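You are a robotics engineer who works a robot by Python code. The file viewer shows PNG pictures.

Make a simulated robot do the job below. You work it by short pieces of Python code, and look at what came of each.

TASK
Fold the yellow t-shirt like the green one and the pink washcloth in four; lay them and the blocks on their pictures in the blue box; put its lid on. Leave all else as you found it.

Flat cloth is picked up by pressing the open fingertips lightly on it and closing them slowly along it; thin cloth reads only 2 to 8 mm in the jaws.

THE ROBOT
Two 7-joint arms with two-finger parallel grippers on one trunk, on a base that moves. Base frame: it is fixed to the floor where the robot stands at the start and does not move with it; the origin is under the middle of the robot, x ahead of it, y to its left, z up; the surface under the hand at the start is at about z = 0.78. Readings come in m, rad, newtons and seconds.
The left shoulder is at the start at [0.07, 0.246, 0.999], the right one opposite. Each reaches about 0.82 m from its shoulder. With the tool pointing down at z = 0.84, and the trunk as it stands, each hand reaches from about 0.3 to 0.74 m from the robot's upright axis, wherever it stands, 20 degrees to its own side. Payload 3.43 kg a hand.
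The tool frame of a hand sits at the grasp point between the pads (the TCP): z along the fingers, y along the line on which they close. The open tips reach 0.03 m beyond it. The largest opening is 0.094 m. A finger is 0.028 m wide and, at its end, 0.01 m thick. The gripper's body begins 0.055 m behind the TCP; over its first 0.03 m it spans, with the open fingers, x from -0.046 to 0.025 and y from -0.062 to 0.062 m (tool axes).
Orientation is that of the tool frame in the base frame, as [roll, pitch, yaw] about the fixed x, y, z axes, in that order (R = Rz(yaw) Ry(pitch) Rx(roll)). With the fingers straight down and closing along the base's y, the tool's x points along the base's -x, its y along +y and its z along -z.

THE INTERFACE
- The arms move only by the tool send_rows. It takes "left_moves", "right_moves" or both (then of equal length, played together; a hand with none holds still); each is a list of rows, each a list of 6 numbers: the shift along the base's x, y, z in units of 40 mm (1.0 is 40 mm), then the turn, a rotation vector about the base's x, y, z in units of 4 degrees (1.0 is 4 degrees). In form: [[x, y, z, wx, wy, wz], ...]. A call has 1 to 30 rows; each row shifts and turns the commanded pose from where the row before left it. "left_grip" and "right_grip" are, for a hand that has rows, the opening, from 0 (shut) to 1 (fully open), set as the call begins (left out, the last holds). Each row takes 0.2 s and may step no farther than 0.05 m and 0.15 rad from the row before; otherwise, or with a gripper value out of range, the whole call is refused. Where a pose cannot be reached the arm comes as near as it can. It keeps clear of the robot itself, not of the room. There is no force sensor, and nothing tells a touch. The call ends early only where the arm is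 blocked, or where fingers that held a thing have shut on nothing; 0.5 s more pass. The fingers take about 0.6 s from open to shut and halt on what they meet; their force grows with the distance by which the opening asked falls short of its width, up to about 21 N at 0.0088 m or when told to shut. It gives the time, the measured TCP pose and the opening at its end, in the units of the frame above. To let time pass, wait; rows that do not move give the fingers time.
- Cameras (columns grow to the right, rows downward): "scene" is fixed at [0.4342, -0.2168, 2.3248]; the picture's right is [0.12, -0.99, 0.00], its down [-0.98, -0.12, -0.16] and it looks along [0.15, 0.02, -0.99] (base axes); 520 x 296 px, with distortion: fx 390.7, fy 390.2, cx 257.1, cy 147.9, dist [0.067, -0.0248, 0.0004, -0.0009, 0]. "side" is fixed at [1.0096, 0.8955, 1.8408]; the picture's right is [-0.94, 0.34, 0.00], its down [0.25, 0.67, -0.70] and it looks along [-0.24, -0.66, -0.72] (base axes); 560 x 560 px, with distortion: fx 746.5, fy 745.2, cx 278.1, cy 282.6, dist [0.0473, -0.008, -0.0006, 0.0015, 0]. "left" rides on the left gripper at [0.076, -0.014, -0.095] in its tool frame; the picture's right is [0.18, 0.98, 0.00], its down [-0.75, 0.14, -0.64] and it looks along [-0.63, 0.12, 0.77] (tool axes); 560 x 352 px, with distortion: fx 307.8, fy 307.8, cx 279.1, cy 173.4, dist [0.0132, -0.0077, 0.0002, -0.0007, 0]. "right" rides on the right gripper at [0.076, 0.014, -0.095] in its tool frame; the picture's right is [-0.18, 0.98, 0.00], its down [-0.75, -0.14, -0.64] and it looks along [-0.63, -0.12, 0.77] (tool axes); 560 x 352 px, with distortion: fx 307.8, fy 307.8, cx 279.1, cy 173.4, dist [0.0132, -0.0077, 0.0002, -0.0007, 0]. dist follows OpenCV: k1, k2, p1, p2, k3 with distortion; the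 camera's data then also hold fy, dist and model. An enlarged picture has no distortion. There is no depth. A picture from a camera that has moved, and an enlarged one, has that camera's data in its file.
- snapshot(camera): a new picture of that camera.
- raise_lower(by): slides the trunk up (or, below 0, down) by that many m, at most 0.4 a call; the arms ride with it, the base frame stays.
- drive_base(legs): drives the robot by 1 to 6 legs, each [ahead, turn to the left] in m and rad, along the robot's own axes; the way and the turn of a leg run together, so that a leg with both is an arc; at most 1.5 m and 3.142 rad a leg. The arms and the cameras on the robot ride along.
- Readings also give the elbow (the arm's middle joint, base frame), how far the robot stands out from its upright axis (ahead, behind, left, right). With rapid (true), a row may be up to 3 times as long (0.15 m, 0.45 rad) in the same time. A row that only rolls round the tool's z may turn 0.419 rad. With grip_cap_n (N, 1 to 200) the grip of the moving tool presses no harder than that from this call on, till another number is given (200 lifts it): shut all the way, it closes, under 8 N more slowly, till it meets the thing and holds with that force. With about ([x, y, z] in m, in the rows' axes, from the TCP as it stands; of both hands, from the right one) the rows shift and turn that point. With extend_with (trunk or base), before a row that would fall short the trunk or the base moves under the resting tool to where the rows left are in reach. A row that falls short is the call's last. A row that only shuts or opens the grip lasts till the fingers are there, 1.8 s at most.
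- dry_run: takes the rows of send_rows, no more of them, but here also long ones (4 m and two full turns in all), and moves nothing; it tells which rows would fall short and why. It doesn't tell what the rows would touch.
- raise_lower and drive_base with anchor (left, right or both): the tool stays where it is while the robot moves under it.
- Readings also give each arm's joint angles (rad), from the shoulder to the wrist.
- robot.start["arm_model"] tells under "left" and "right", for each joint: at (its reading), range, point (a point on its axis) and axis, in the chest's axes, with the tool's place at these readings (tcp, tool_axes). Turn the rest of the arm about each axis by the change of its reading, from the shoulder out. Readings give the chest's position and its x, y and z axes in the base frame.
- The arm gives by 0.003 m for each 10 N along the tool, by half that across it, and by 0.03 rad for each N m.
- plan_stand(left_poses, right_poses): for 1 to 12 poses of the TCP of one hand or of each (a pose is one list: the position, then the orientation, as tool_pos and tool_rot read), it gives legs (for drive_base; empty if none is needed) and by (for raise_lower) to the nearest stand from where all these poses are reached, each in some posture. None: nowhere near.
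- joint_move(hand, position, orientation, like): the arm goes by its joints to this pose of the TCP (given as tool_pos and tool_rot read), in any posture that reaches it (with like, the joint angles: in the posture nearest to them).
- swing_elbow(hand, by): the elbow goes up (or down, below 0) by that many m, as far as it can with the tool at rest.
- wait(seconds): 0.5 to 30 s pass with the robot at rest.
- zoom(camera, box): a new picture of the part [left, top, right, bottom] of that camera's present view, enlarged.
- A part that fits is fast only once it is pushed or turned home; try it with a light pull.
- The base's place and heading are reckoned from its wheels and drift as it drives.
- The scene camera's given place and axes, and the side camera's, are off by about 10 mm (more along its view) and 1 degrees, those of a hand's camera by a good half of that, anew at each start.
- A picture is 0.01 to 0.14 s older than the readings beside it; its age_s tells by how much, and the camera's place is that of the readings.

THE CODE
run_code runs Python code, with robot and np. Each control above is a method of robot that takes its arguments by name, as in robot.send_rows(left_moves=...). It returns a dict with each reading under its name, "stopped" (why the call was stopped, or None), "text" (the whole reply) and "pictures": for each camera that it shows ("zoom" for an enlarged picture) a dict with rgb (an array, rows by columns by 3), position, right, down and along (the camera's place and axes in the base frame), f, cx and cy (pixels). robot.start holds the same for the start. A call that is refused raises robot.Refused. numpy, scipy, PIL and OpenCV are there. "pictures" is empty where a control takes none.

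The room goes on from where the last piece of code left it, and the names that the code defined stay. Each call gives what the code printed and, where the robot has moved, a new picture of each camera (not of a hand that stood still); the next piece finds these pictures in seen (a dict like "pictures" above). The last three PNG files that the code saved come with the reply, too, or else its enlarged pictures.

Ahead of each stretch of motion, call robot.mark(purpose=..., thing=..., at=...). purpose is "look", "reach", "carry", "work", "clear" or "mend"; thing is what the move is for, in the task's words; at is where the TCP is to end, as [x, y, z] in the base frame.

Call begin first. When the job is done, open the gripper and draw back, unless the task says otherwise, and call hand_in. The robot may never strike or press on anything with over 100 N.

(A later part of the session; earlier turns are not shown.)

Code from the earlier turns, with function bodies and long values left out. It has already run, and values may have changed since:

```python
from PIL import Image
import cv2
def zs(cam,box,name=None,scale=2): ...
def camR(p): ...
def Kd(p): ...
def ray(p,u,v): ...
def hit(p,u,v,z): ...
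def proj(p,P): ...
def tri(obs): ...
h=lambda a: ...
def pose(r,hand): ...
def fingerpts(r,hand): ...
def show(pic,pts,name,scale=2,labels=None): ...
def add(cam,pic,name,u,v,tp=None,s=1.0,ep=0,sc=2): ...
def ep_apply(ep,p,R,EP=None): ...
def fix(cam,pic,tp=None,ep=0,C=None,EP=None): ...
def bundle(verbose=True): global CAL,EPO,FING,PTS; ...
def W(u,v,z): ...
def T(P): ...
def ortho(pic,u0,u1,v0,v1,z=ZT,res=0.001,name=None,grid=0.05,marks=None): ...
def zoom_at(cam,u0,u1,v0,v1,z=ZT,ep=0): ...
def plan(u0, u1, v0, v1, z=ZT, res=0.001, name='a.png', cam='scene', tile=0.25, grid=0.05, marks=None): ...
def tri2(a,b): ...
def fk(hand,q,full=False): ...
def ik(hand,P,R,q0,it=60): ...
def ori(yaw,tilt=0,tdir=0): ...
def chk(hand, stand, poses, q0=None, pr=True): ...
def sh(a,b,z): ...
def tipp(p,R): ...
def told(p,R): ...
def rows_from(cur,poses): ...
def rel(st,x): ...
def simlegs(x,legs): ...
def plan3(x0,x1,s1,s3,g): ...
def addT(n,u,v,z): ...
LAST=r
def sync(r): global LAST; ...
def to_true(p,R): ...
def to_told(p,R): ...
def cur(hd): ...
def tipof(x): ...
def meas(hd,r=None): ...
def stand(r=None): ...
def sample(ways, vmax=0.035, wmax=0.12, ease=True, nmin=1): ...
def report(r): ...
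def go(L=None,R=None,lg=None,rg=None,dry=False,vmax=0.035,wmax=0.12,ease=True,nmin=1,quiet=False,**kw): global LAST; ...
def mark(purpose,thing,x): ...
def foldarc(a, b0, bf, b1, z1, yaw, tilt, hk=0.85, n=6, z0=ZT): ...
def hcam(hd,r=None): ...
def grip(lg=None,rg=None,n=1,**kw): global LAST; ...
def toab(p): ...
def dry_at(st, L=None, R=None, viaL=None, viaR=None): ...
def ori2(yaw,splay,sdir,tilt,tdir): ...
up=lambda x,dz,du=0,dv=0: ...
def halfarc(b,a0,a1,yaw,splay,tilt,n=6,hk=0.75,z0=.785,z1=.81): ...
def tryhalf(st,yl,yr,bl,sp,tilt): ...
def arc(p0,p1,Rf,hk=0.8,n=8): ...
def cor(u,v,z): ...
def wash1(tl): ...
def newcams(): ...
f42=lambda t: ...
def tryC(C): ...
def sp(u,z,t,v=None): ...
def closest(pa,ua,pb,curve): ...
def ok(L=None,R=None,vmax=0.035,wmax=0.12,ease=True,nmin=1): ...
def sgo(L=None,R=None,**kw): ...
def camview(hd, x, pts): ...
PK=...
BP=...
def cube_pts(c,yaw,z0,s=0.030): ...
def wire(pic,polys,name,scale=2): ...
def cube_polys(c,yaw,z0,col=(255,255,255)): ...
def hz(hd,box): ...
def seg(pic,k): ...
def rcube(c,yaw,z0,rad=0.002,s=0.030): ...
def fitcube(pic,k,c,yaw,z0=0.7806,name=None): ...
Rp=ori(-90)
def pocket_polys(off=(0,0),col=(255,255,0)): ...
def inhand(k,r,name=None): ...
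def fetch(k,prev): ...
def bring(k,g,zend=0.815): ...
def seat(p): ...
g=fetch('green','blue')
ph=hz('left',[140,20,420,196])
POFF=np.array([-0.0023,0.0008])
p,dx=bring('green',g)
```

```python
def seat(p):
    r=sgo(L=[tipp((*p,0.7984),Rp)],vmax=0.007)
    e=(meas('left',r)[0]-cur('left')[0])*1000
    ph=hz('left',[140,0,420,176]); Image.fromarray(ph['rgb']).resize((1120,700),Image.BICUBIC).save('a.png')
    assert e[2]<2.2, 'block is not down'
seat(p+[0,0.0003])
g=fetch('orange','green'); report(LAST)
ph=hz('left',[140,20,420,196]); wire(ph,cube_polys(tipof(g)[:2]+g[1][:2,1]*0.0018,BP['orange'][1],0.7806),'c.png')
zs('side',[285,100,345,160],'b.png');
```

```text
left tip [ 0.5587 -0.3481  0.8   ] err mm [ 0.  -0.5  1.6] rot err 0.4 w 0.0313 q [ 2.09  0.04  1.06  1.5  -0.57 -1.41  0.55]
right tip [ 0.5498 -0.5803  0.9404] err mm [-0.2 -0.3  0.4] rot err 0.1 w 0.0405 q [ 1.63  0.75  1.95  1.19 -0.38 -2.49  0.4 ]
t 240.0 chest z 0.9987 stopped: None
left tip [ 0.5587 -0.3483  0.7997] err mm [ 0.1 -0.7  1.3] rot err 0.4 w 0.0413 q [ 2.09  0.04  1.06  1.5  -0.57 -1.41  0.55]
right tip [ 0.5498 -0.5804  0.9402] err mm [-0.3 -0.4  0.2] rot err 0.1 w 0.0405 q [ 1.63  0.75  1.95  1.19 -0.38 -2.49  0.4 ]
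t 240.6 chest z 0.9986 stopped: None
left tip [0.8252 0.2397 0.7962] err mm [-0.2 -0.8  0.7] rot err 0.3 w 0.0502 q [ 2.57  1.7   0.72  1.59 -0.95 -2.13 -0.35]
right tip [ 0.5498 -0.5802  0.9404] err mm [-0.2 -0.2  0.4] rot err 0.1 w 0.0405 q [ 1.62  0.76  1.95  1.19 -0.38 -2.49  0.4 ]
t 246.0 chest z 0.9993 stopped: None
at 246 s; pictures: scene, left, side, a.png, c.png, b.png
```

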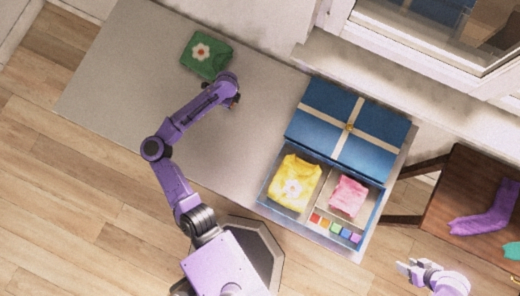

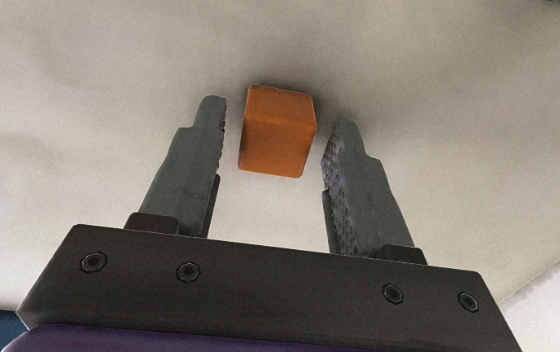

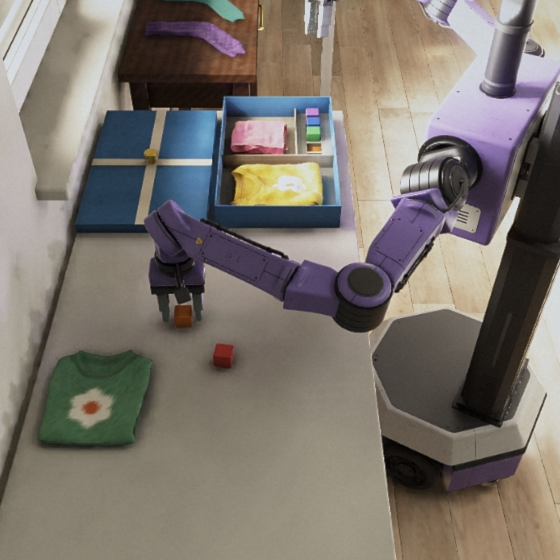

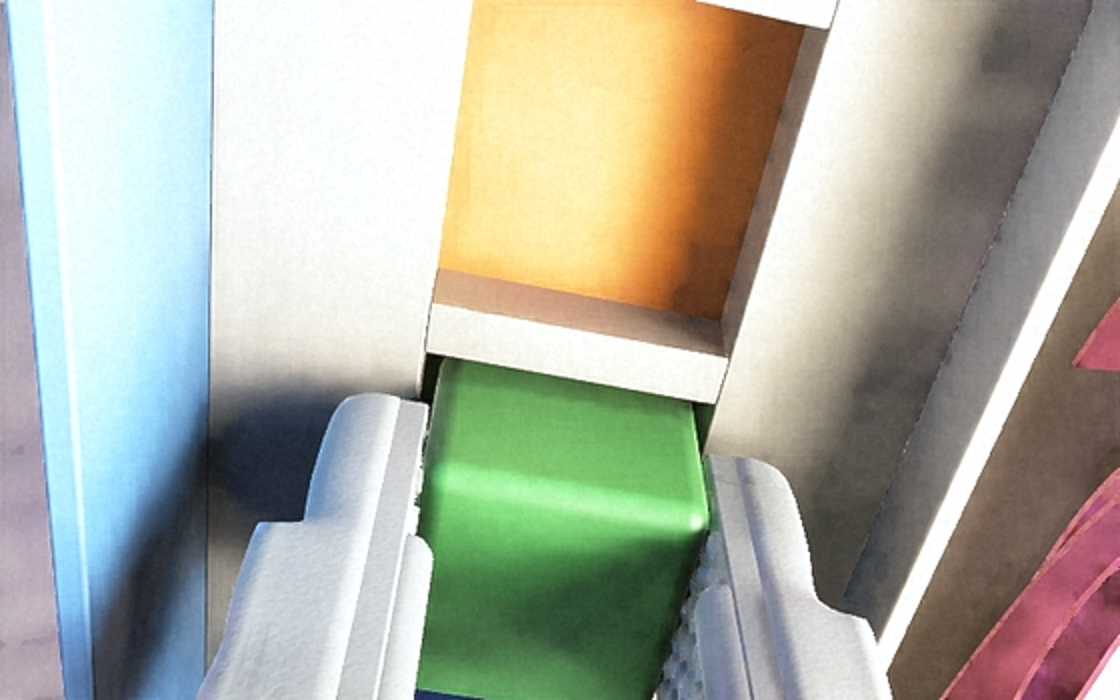

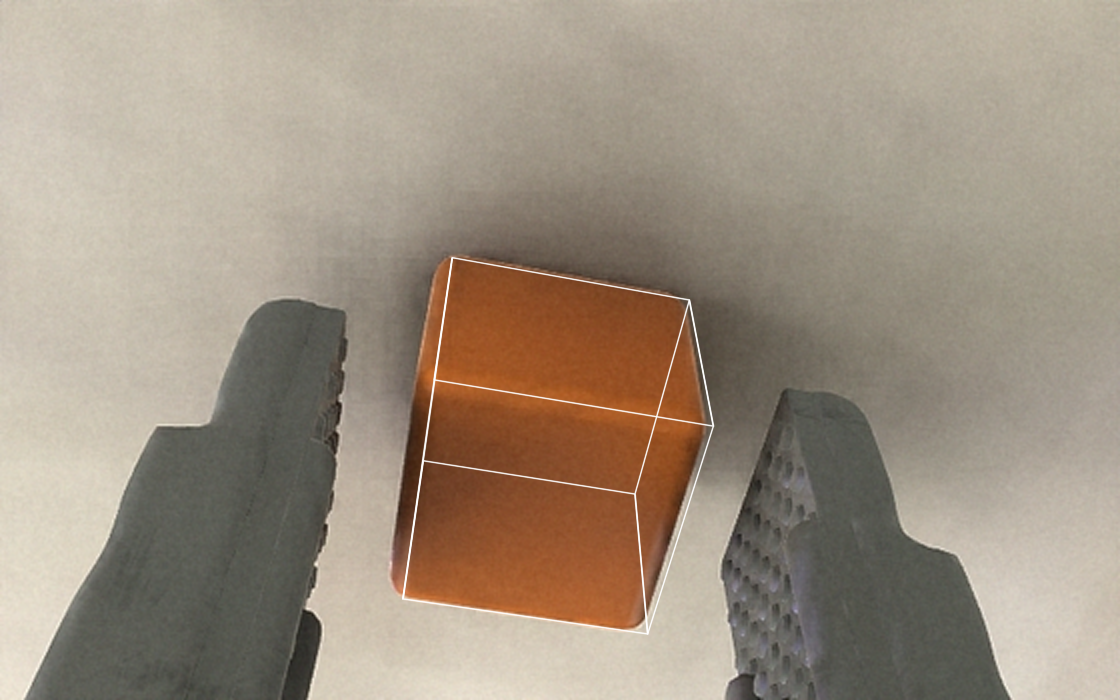

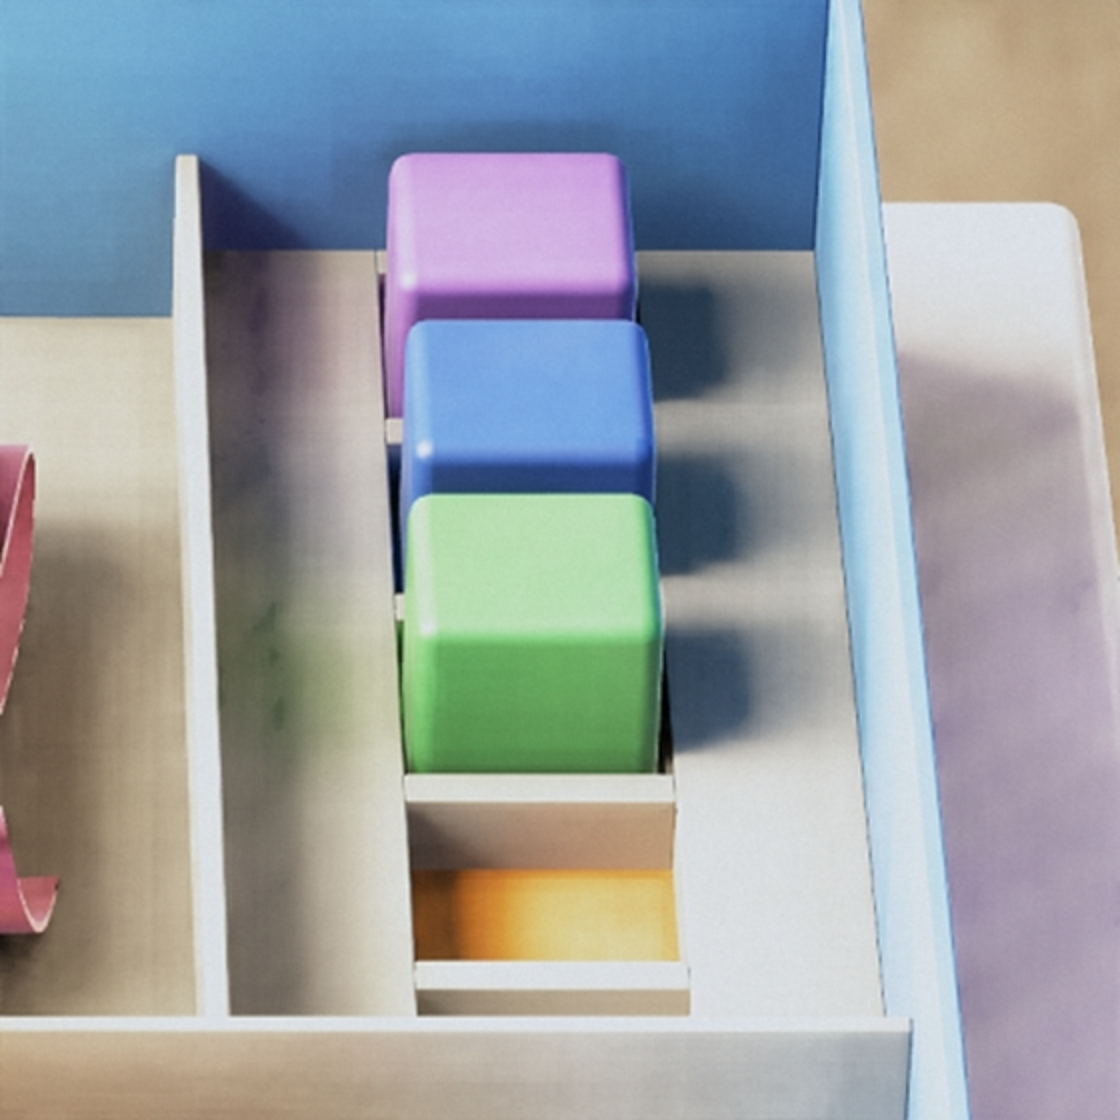

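```python
POFF=np.array([-0.0025,0.0009])
p,dx=bring('orange',g)
```

```text
left tip [0.8255 0.2397 0.7968] err mm [ 0.1 -0.8  1.3] rot err 0.3 w 0.0313 q [ 2.57  1.7   0.72  1.59 -0.95 -2.13 -0.35]
right tip [ 0.5498 -0.5802  0.9404] err mm [-0.2 -0.2  0.4] rot err 0.1 w 0.0405 q [ 1.62  0.76  1.95  1.19 -0.38 -2.49  0.4 ]
t 247.1 chest z 0.9993 stopped: None
in-hand x 0.1 mm, bias 3.3, rms 0.32
left tip [ 0.5581 -0.3078  0.8162] err mm [-0.5 -0.8  1.2] rot err 0.2 w 0.0313 q [ 2.13  0.19  1.09  1.69 -0.61 -1.43  0.61]
right tip [ 0.5497 -0.5804  0.9403] err mm [-0.4 -0.5  0.3] rot err 0.1 w 0.0405 q [ 1.62  0.76  1.95  1.19 -0.38 -2.49  0.4 ]
t 251.6 chest z 0.9995 stopped: None
block - pocket (camera) mm [-1.2  0.1]
at 252 s; pictures: scene, left, side, b.png, a.png
```

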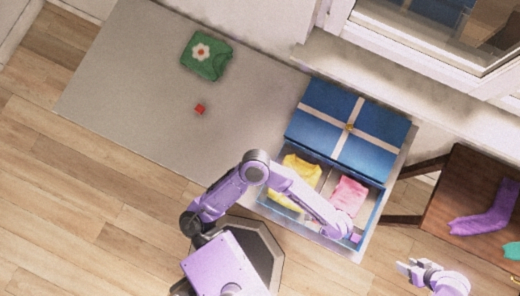

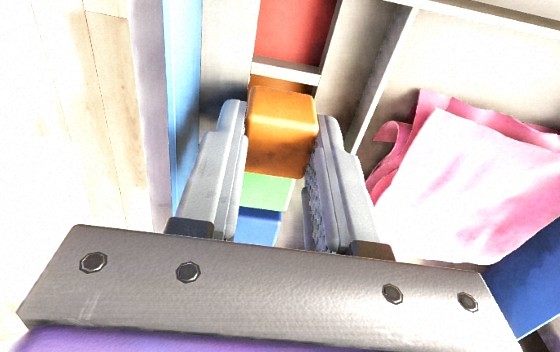

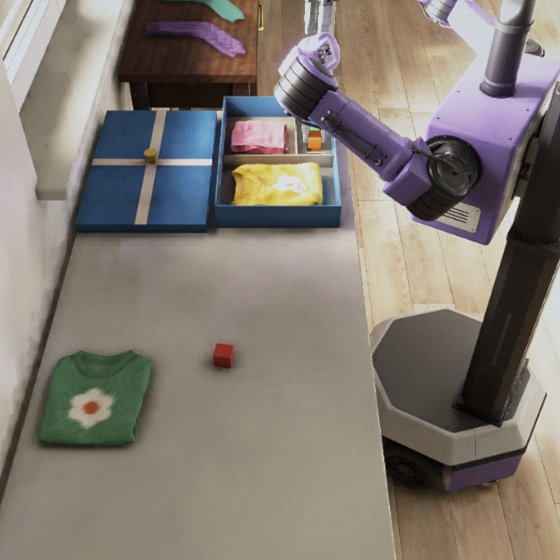

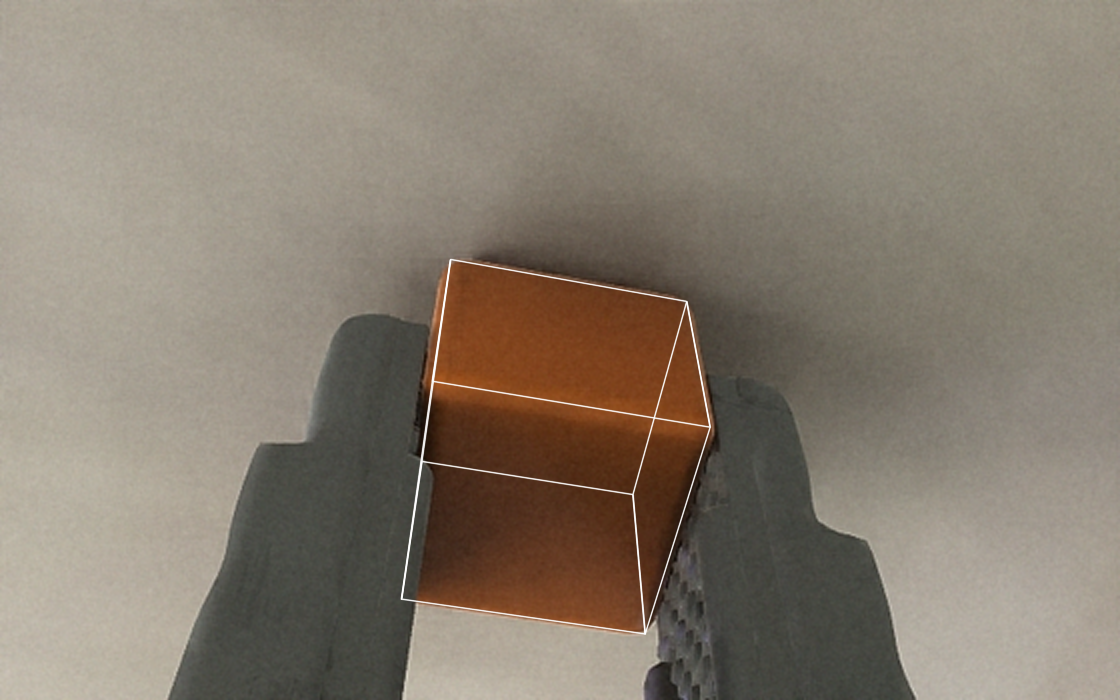

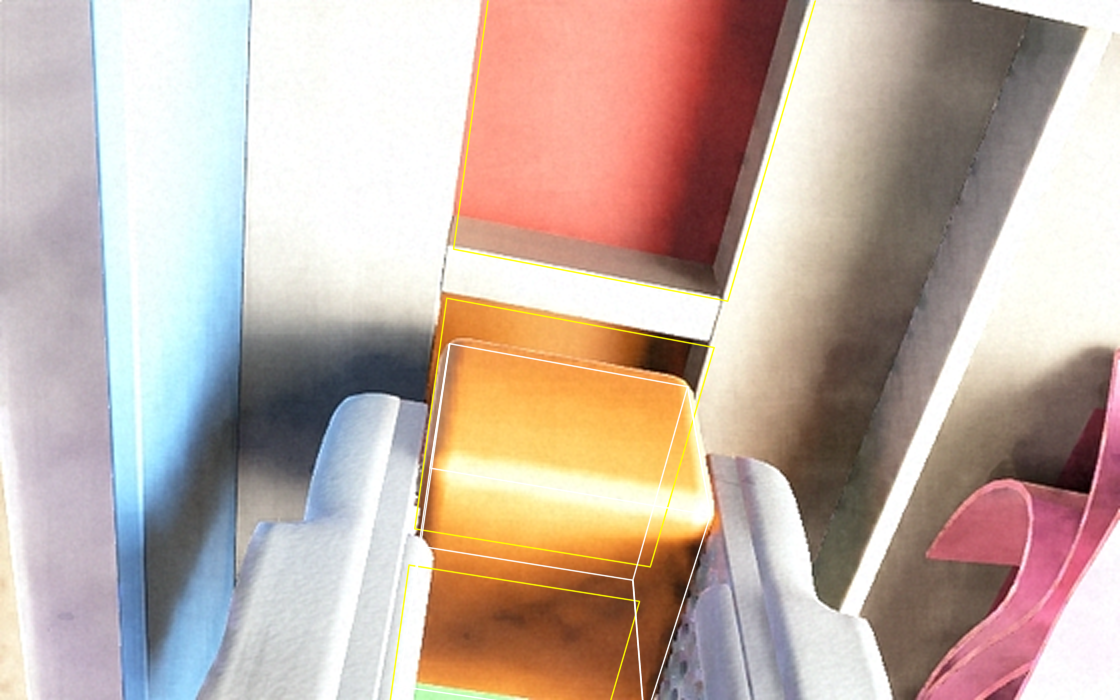

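```python
seat(p)
g=fetch('red','orange'); report(LAST)
ph=hz('left',[140,20,420,196]); wire(ph,cube_polys(tipof(g)[:2]+g[1][:2,1]*0.0018,BP['red'][1],0.7806),'c.png')
zs('side',[222,85,342,205],'b.png');
```

```text
left tip [ 0.5579 -0.3074  0.7998] err mm [-0.7 -0.4  1.4] rot err 0.2 w 0.0313 q [ 2.11  0.18  1.07  1.7  -0.65 -1.39  0.61]
right tip [ 0.5497 -0.5803  0.9403] err mm [-0.3 -0.3  0.3] rot err 0.1 w 0.0405 q [ 1.62  0.76  1.95  1.19 -0.38 -2.49  0.4 ]
t 252.9 chest z 0.9995 stopped: None
left tip [ 0.5581 -0.3077  0.7996] err mm [-0.5 -0.7  1.2] rot err 0.2 w 0.0413 q [ 2.11  0.18  1.07  1.69 -0.65 -1.39  0.61]
right tip [ 0.5497 -0.5803  0.9403] err mm [-0.3 -0.3  0.3] rot err 0.1 w 0.0405 q [ 1.62  0.76  1.95  1.19 -0.38 -2.49  0.4 ]
t 253.5 chest z 0.9995 stopped: None
left tip [0.7449 0.3355 0.7962] err mm [-0.2 -0.7  0.7] rot err 0.4 w 0.0502 q [ 2.2   2.05  1.25  1.77 -0.92 -2.37 -0.6 ]
right tip [ 0.5498 -0.5802  0.9404] err mm [-0.2 -0.2  0.4] rot err 0.1 w 0.0405 q [ 1.62  0.76  1.95  1.19 -0.38 -2.49  0.4 ]
t 259.3 chest z 0.9994 stopped: None
at 259 s; pictures: scene, left, side, a.png, c.png, b.png
```

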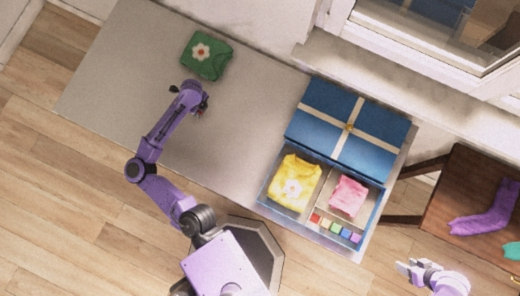

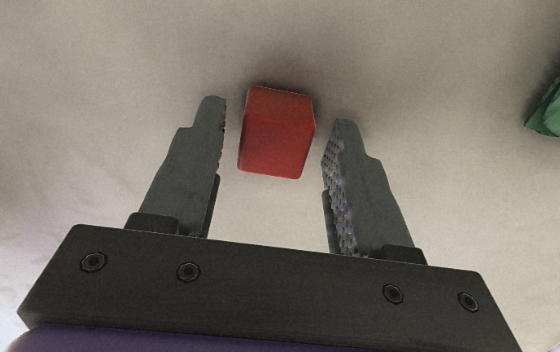

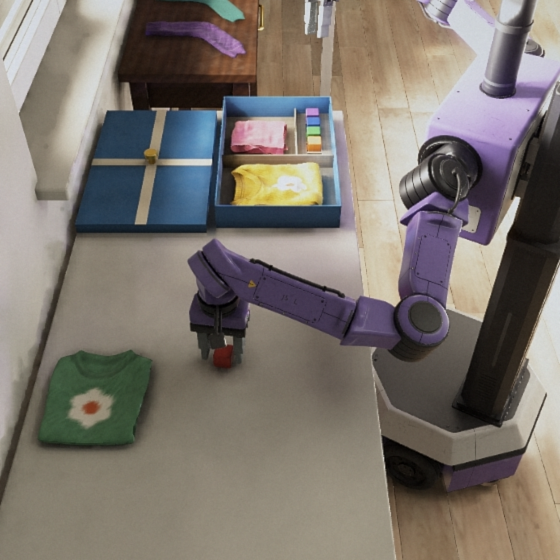

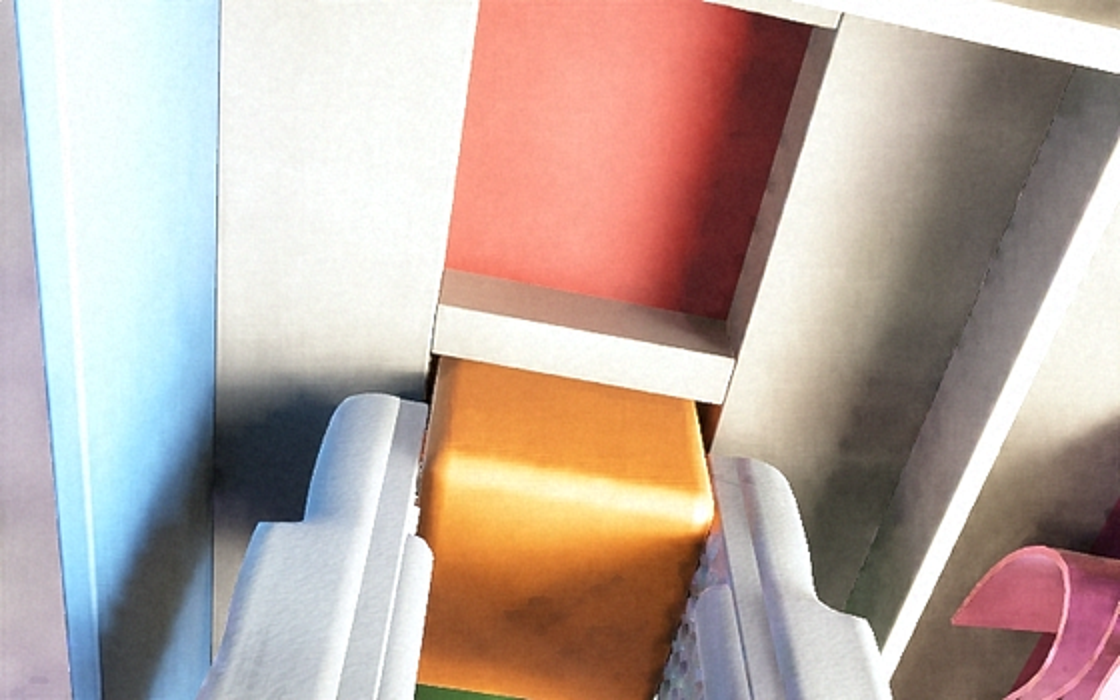

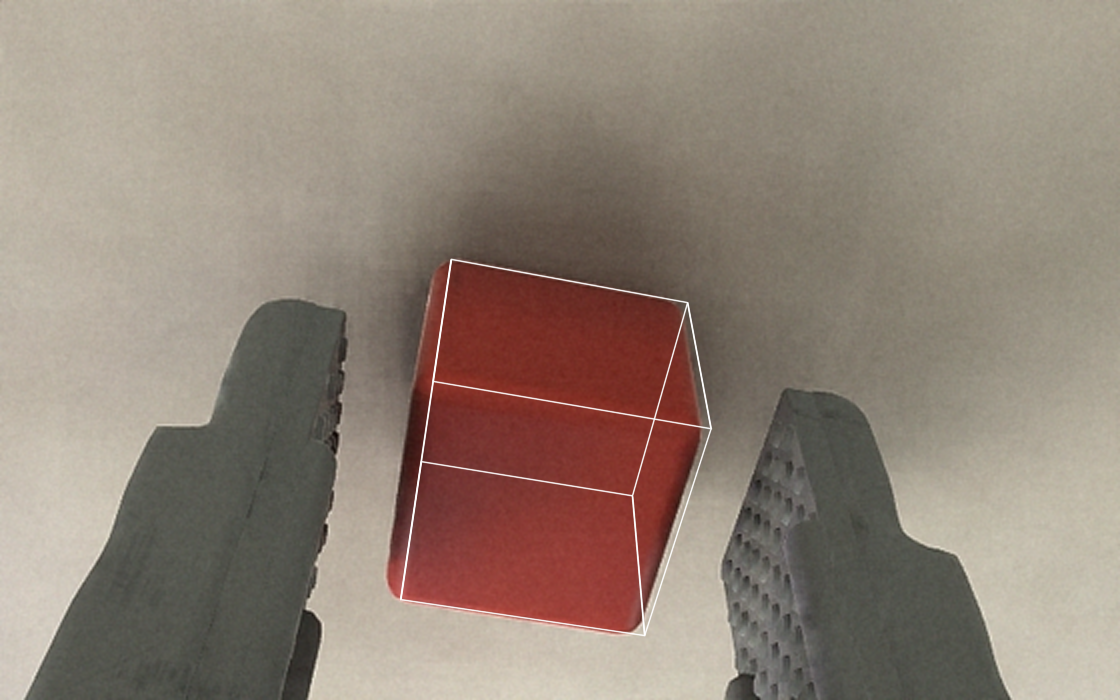

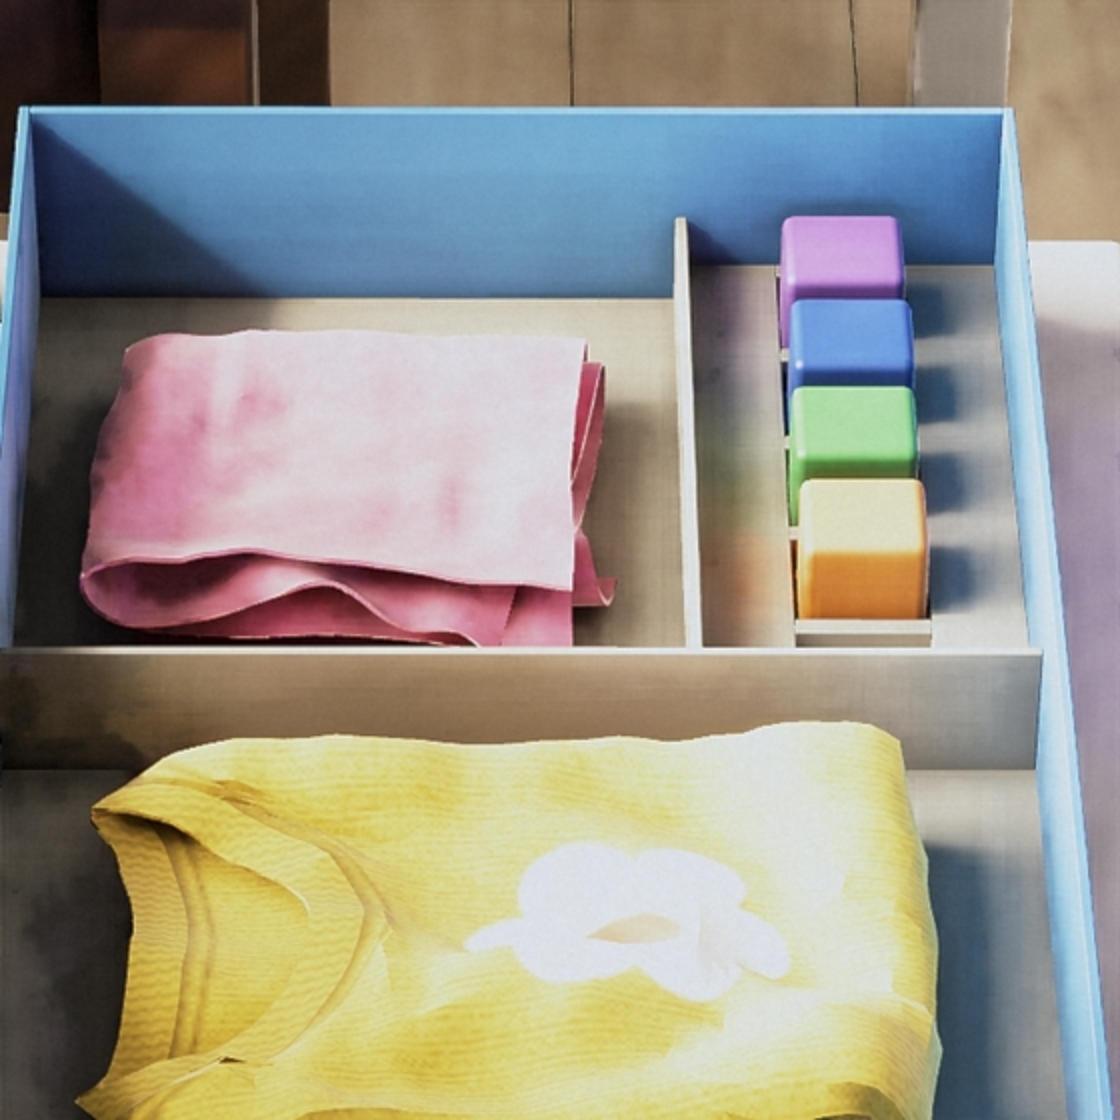

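```python
ZK_side=fix('side',zs('side',[125,132,175,182],'a.png'))
ZK_scene=zoom_at('scene',0.91,0.97,-0.26,-0.20,0.82); Image.fromarray(ZK_scene['rgb']).resize((1040,592),Image.BICUBIC).save('b.png')
ZS_side=fix('side',zs('side',[222,135,342,255],'c.png'))
ZS_scene=zoom_at('scene',0.53,0.77,-0.24,-0.03,0.81)
ZW_side=fix('side',zs('side',[225,100,305,180]))
ZW_scene=zoom_at('scene',0.61,0.78,-0.44,-0.26,0.80)
CORN={}
for nm,(u,v,z) in {'bFL':(0.7813,-0.0293,0.842),'bFR':(0.7818,-0.4544,0.842),'bNL':(0.5165,-0.0292,0.842),'bNR':(0.517,-0.4544,0.842),'lFL':(1.0763,-0.0129,0.805),'lFR':(1.0775,-0.448,0.805),'lNL':(0.8016,-0.0133,0.805),'lNR':(0.8027,-0.4484,0.805)}.items():
    for cam in('scene','side'): CORN[nm,cam]=(zoom_at(cam,u-0.04,u+0.04,v-0.04,v+0.04,z),(u,v,z))
```

```text
at 259 s; pictures: a.png, b.png, c.png
```

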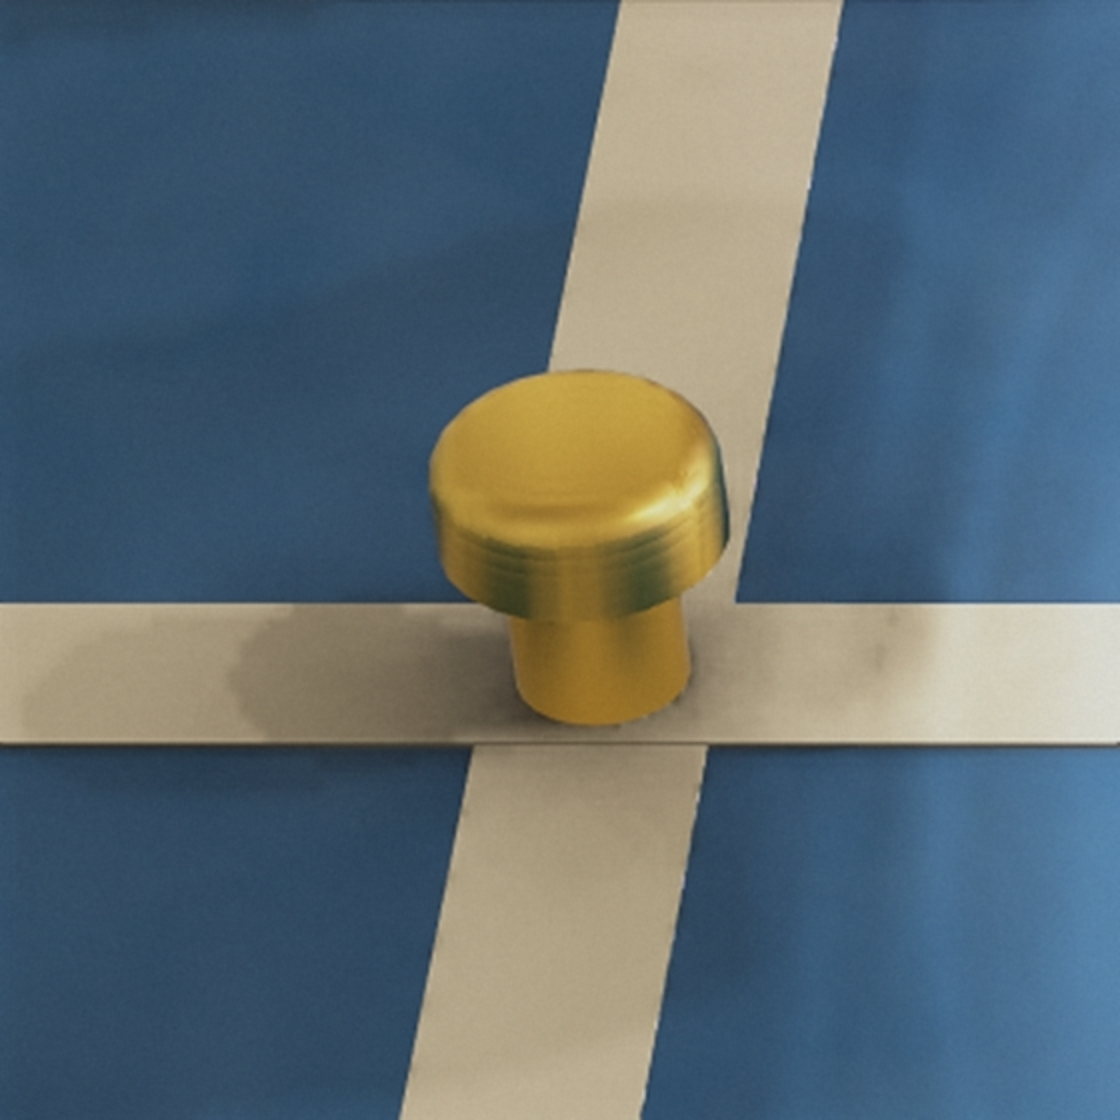

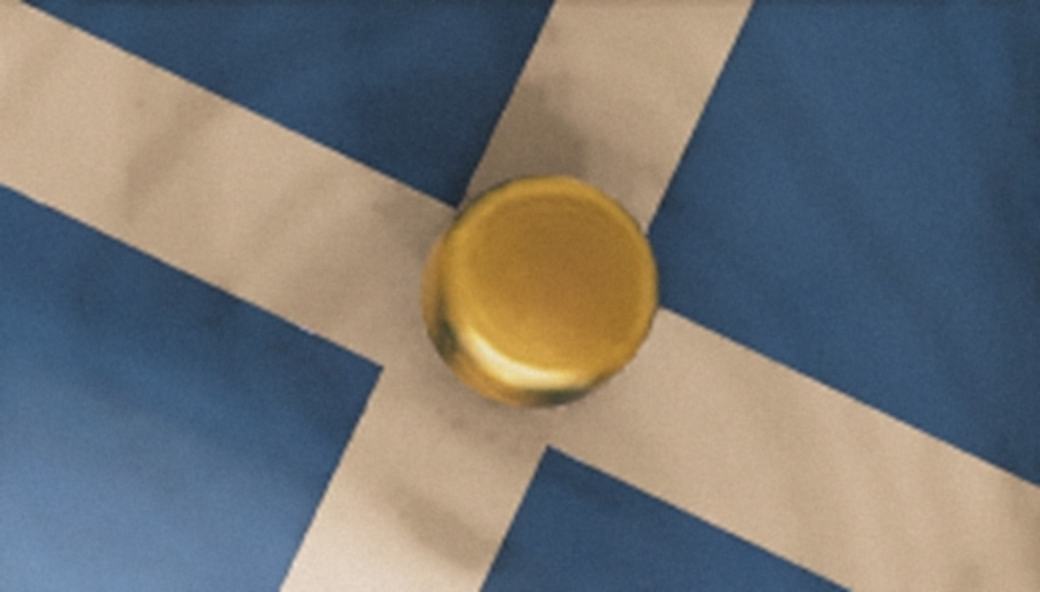

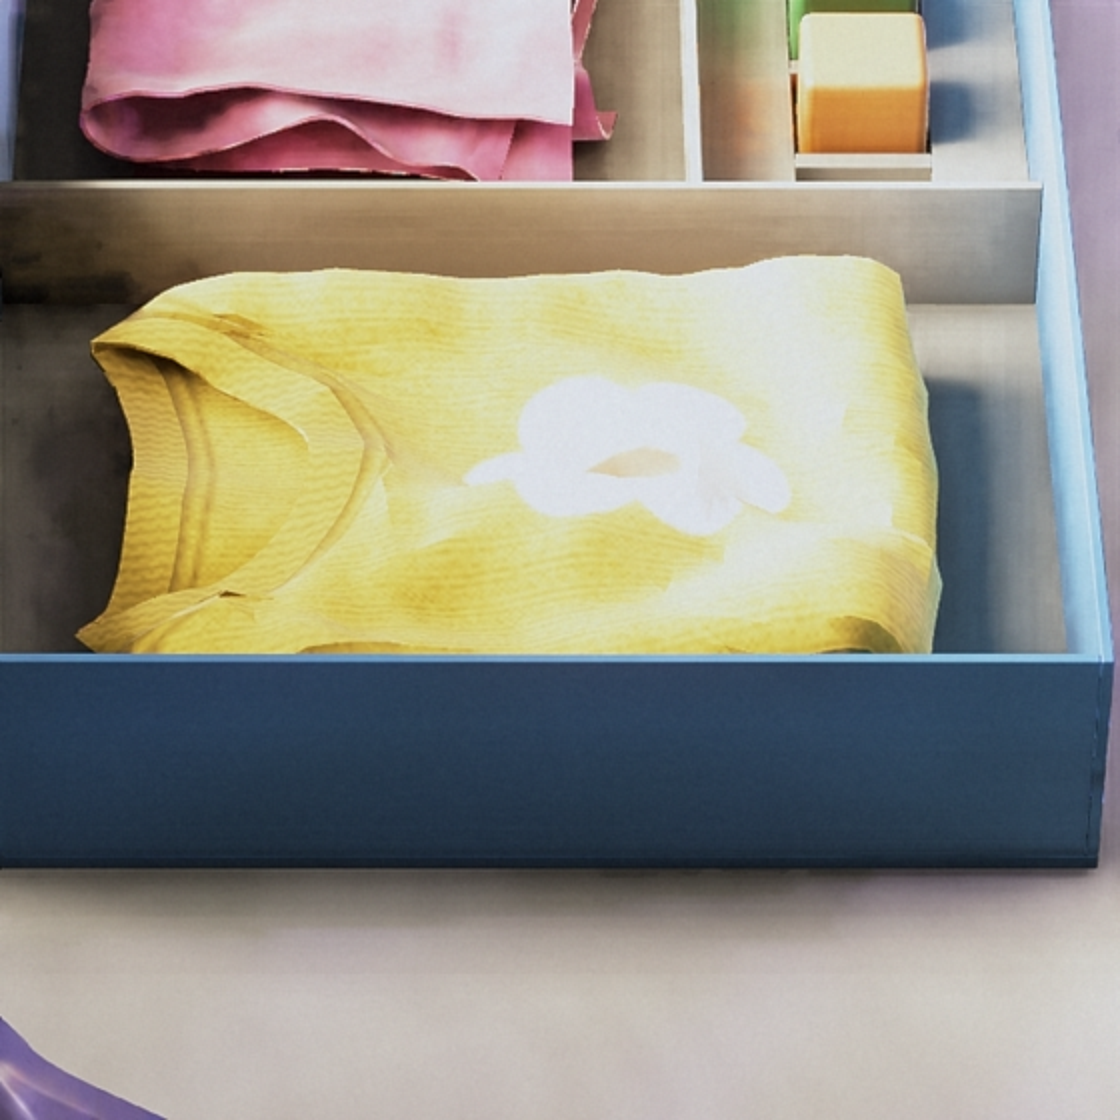

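```python
POFF=np.array([-0.0023,0.0010])
p,dx=bring('red',g)
```

```text
left tip [0.7452 0.3356 0.7967] err mm [ 0.1 -0.6  1.2] rot err 0.4 w 0.0313 q [ 2.2   2.05  1.25  1.76 -0.92 -2.37 -0.6 ]
right tip [ 0.5498 -0.5802  0.9404] err mm [-0.2 -0.2  0.4] rot err 0.1 w 0.0405 q [ 1.62  0.76  1.95  1.19 -0.38 -2.49  0.4 ]
t 260.4 chest z 0.9994 stopped: None
in-hand x 0.5 mm, bias 2.6, rms 0.33
left tip [ 0.5579 -0.2668  0.8158] err mm [-1.  -0.6  0.8] rot err 0.2 w 0.0313 q [ 1.65  0.44  1.59  1.86 -0.84 -1.96  1.01]
right tip [ 0.5497 -0.5803  0.9403] err mm [-0.3 -0.3  0.3] rot err 0.1 w 0.0405 q [ 1.62  0.75  1.95  1.19 -0.38 -2.49  0.4 ]
t 265.0 chest z 0.9989 stopped: None
block - pocket (camera) mm [-1.4  0.4]
at 265 s; pictures: scene, left, side, b.png, a.png
```

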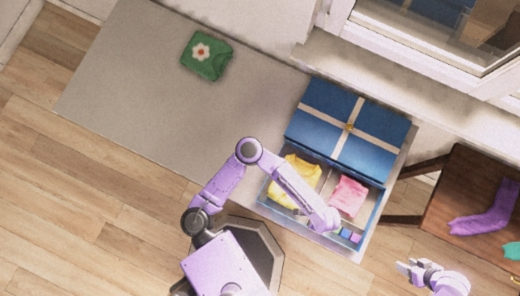

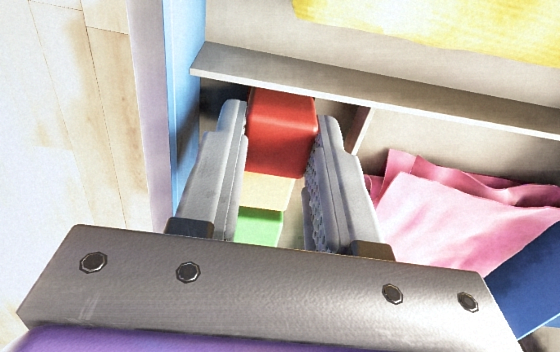

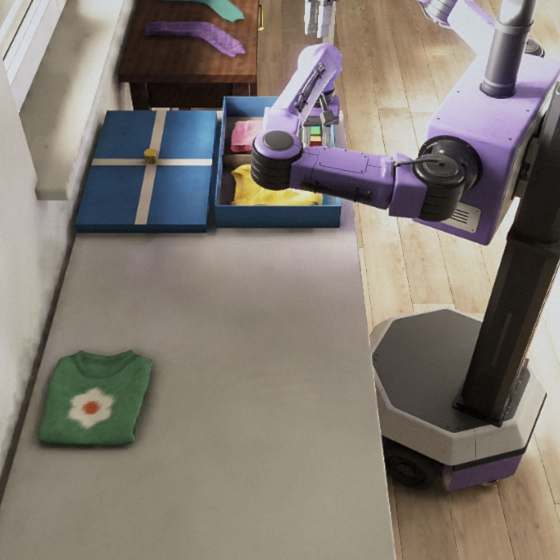

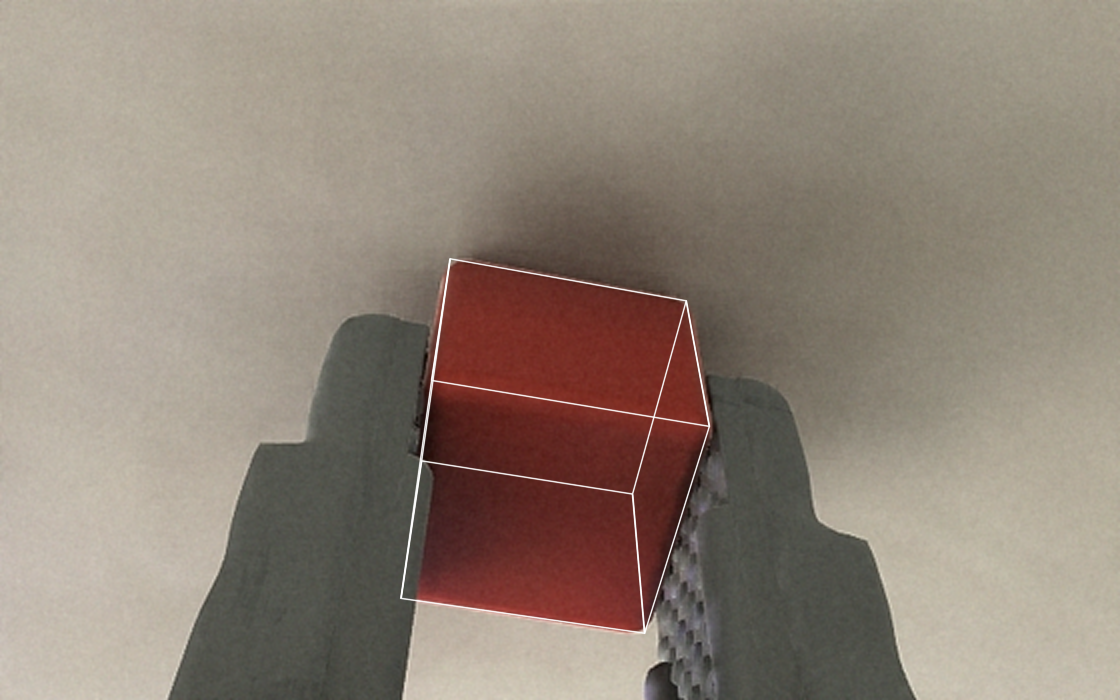

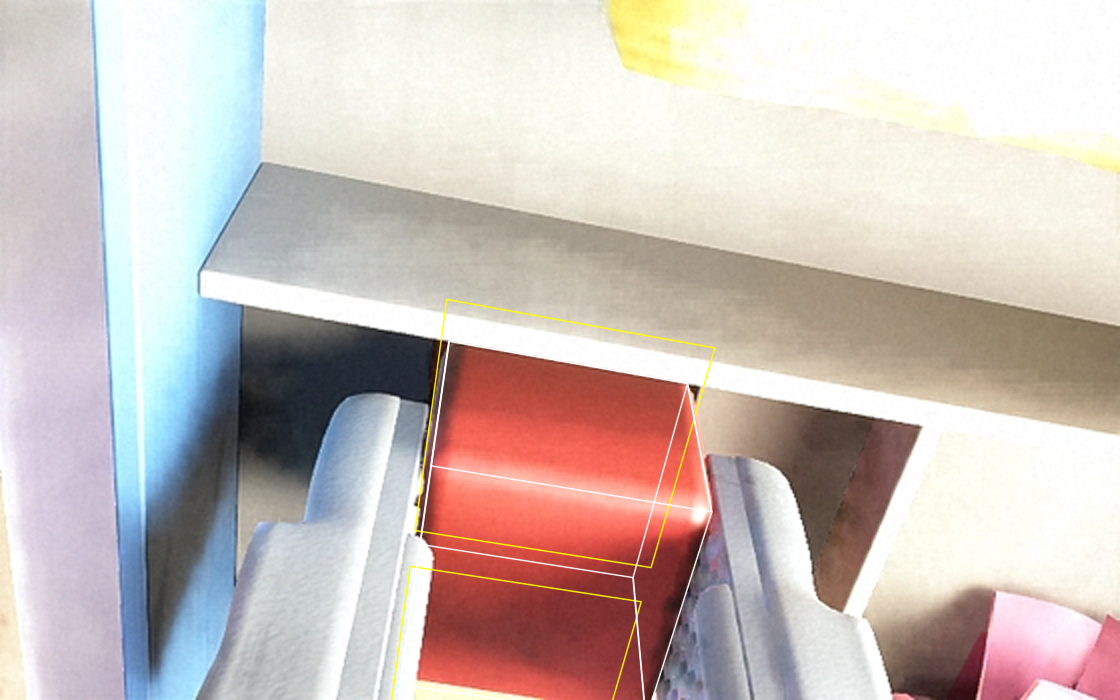

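```python
seat(p+[0.0004,0.0002])
rows=[]
for cam in('scene','side'):
  for grp in (('bFL','bFR','bNL','bNR'),('lFL','lFR','lNL','lNR')):
    row=[]
    for nm in grp:
        pic,(u,v,z)=CORN[nm,cam]
        im=ortho(pic,u-0.015,u+0.015,v-0.015,v+0.015,z=z+0.0002,res=0.0001,grid=0)[:300,:300].copy()
        cv2.line(im,(150,0),(150,300),(255,0,0),1); cv2.line(im,(0,150),(300,150),(255,0,0),1); cv2.putText(im,nm+' '+cam,(4,14),0,0.5,(255,255,0),1)
        cv2.rectangle(im,(0,0),(299,299),(0,0,0),1); row.append(im)
    rows.append(np.hstack(row))
Image.fromarray(np.vstack(rows)).save('b.png')
```

```text
left tip [ 0.5585 -0.2672  0.8004] err mm [-0.7 -1.3  2. ] rot err 0.1 w 0.0313 q [ 1.63  0.44  1.57  1.86 -0.89 -1.93  0.99]
right tip [ 0.5497 -0.5803  0.9404] err mm [-0.3 -0.3  0.4] rot err 0.1 w 0.0405 q [ 1.62  0.75  1.95  1.19 -0.38 -2.49  0.4 ]
t 266.0 chest z 0.9989 stopped: None
at 266 s; pictures: scene, left, side, a.png, b.png
```

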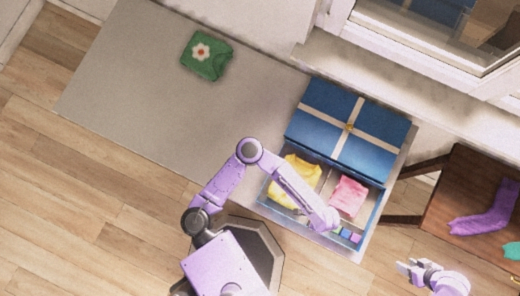

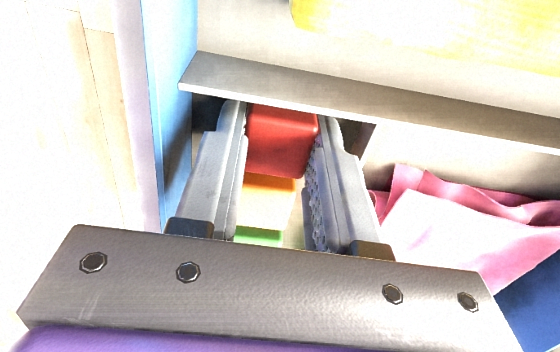

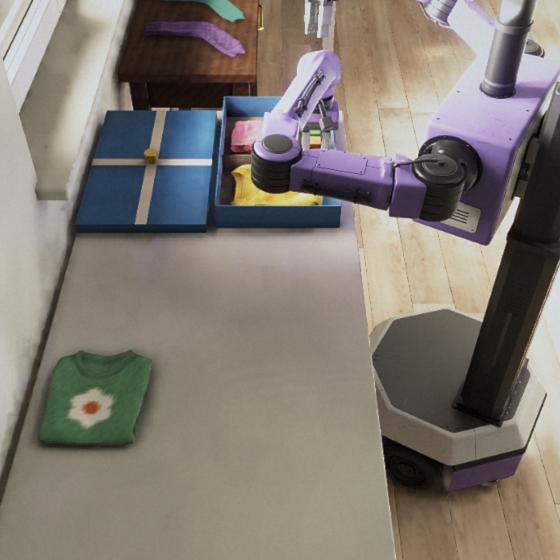

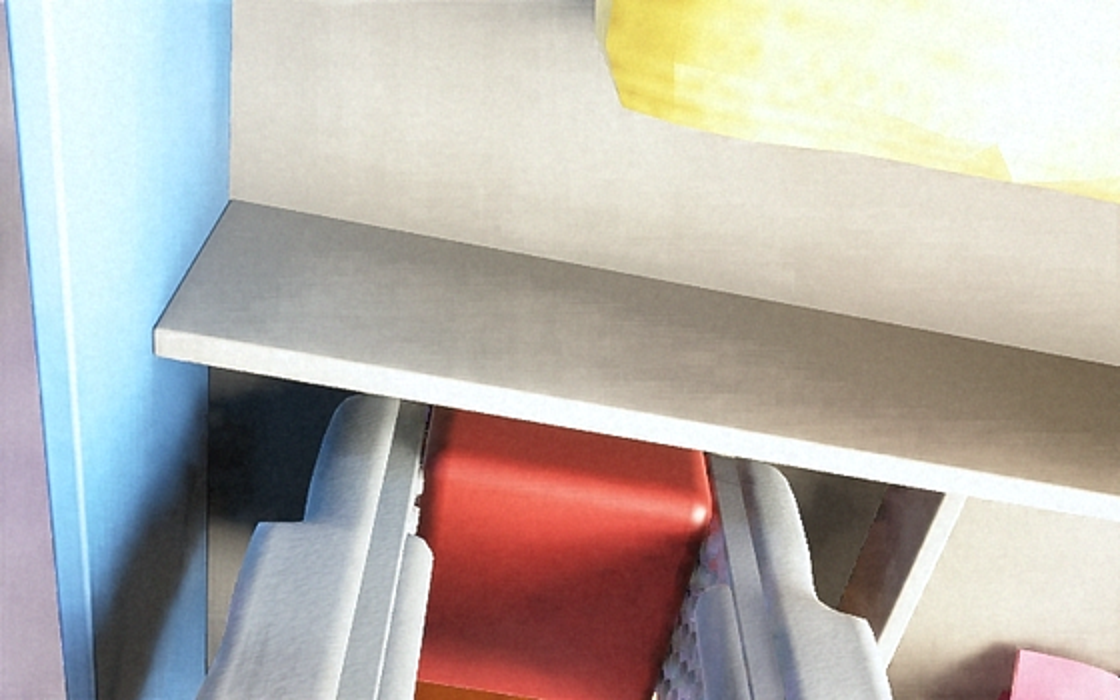

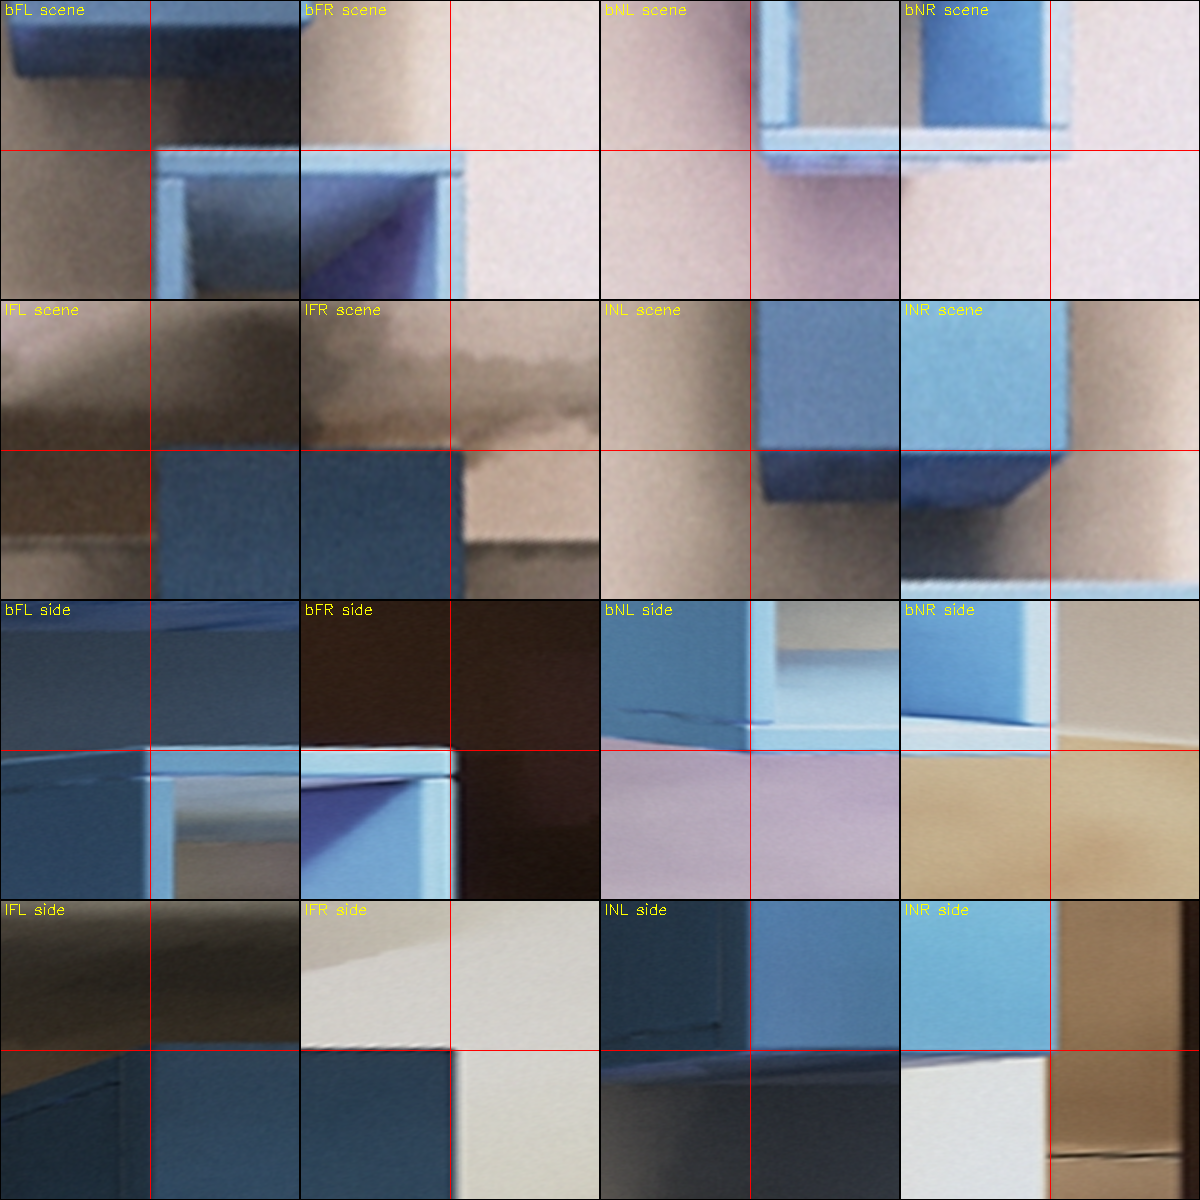

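```python
zc=zoom_at('scene',0.61,0.67,-0.34,-0.27,0.79)
ortho(zc,0.60,0.68,-0.36,-0.26,z=0.79,res=0.0001,name='a.png',grid=0.01)
Image.fromarray(ZW_side['rgb']).resize((1120,1120),Image.BICUBIC).save('b.png')
zs('right',[370,110,470,172],'c.png');
```

```text
at 266 s; pictures: a.png, b.png, c.png
```

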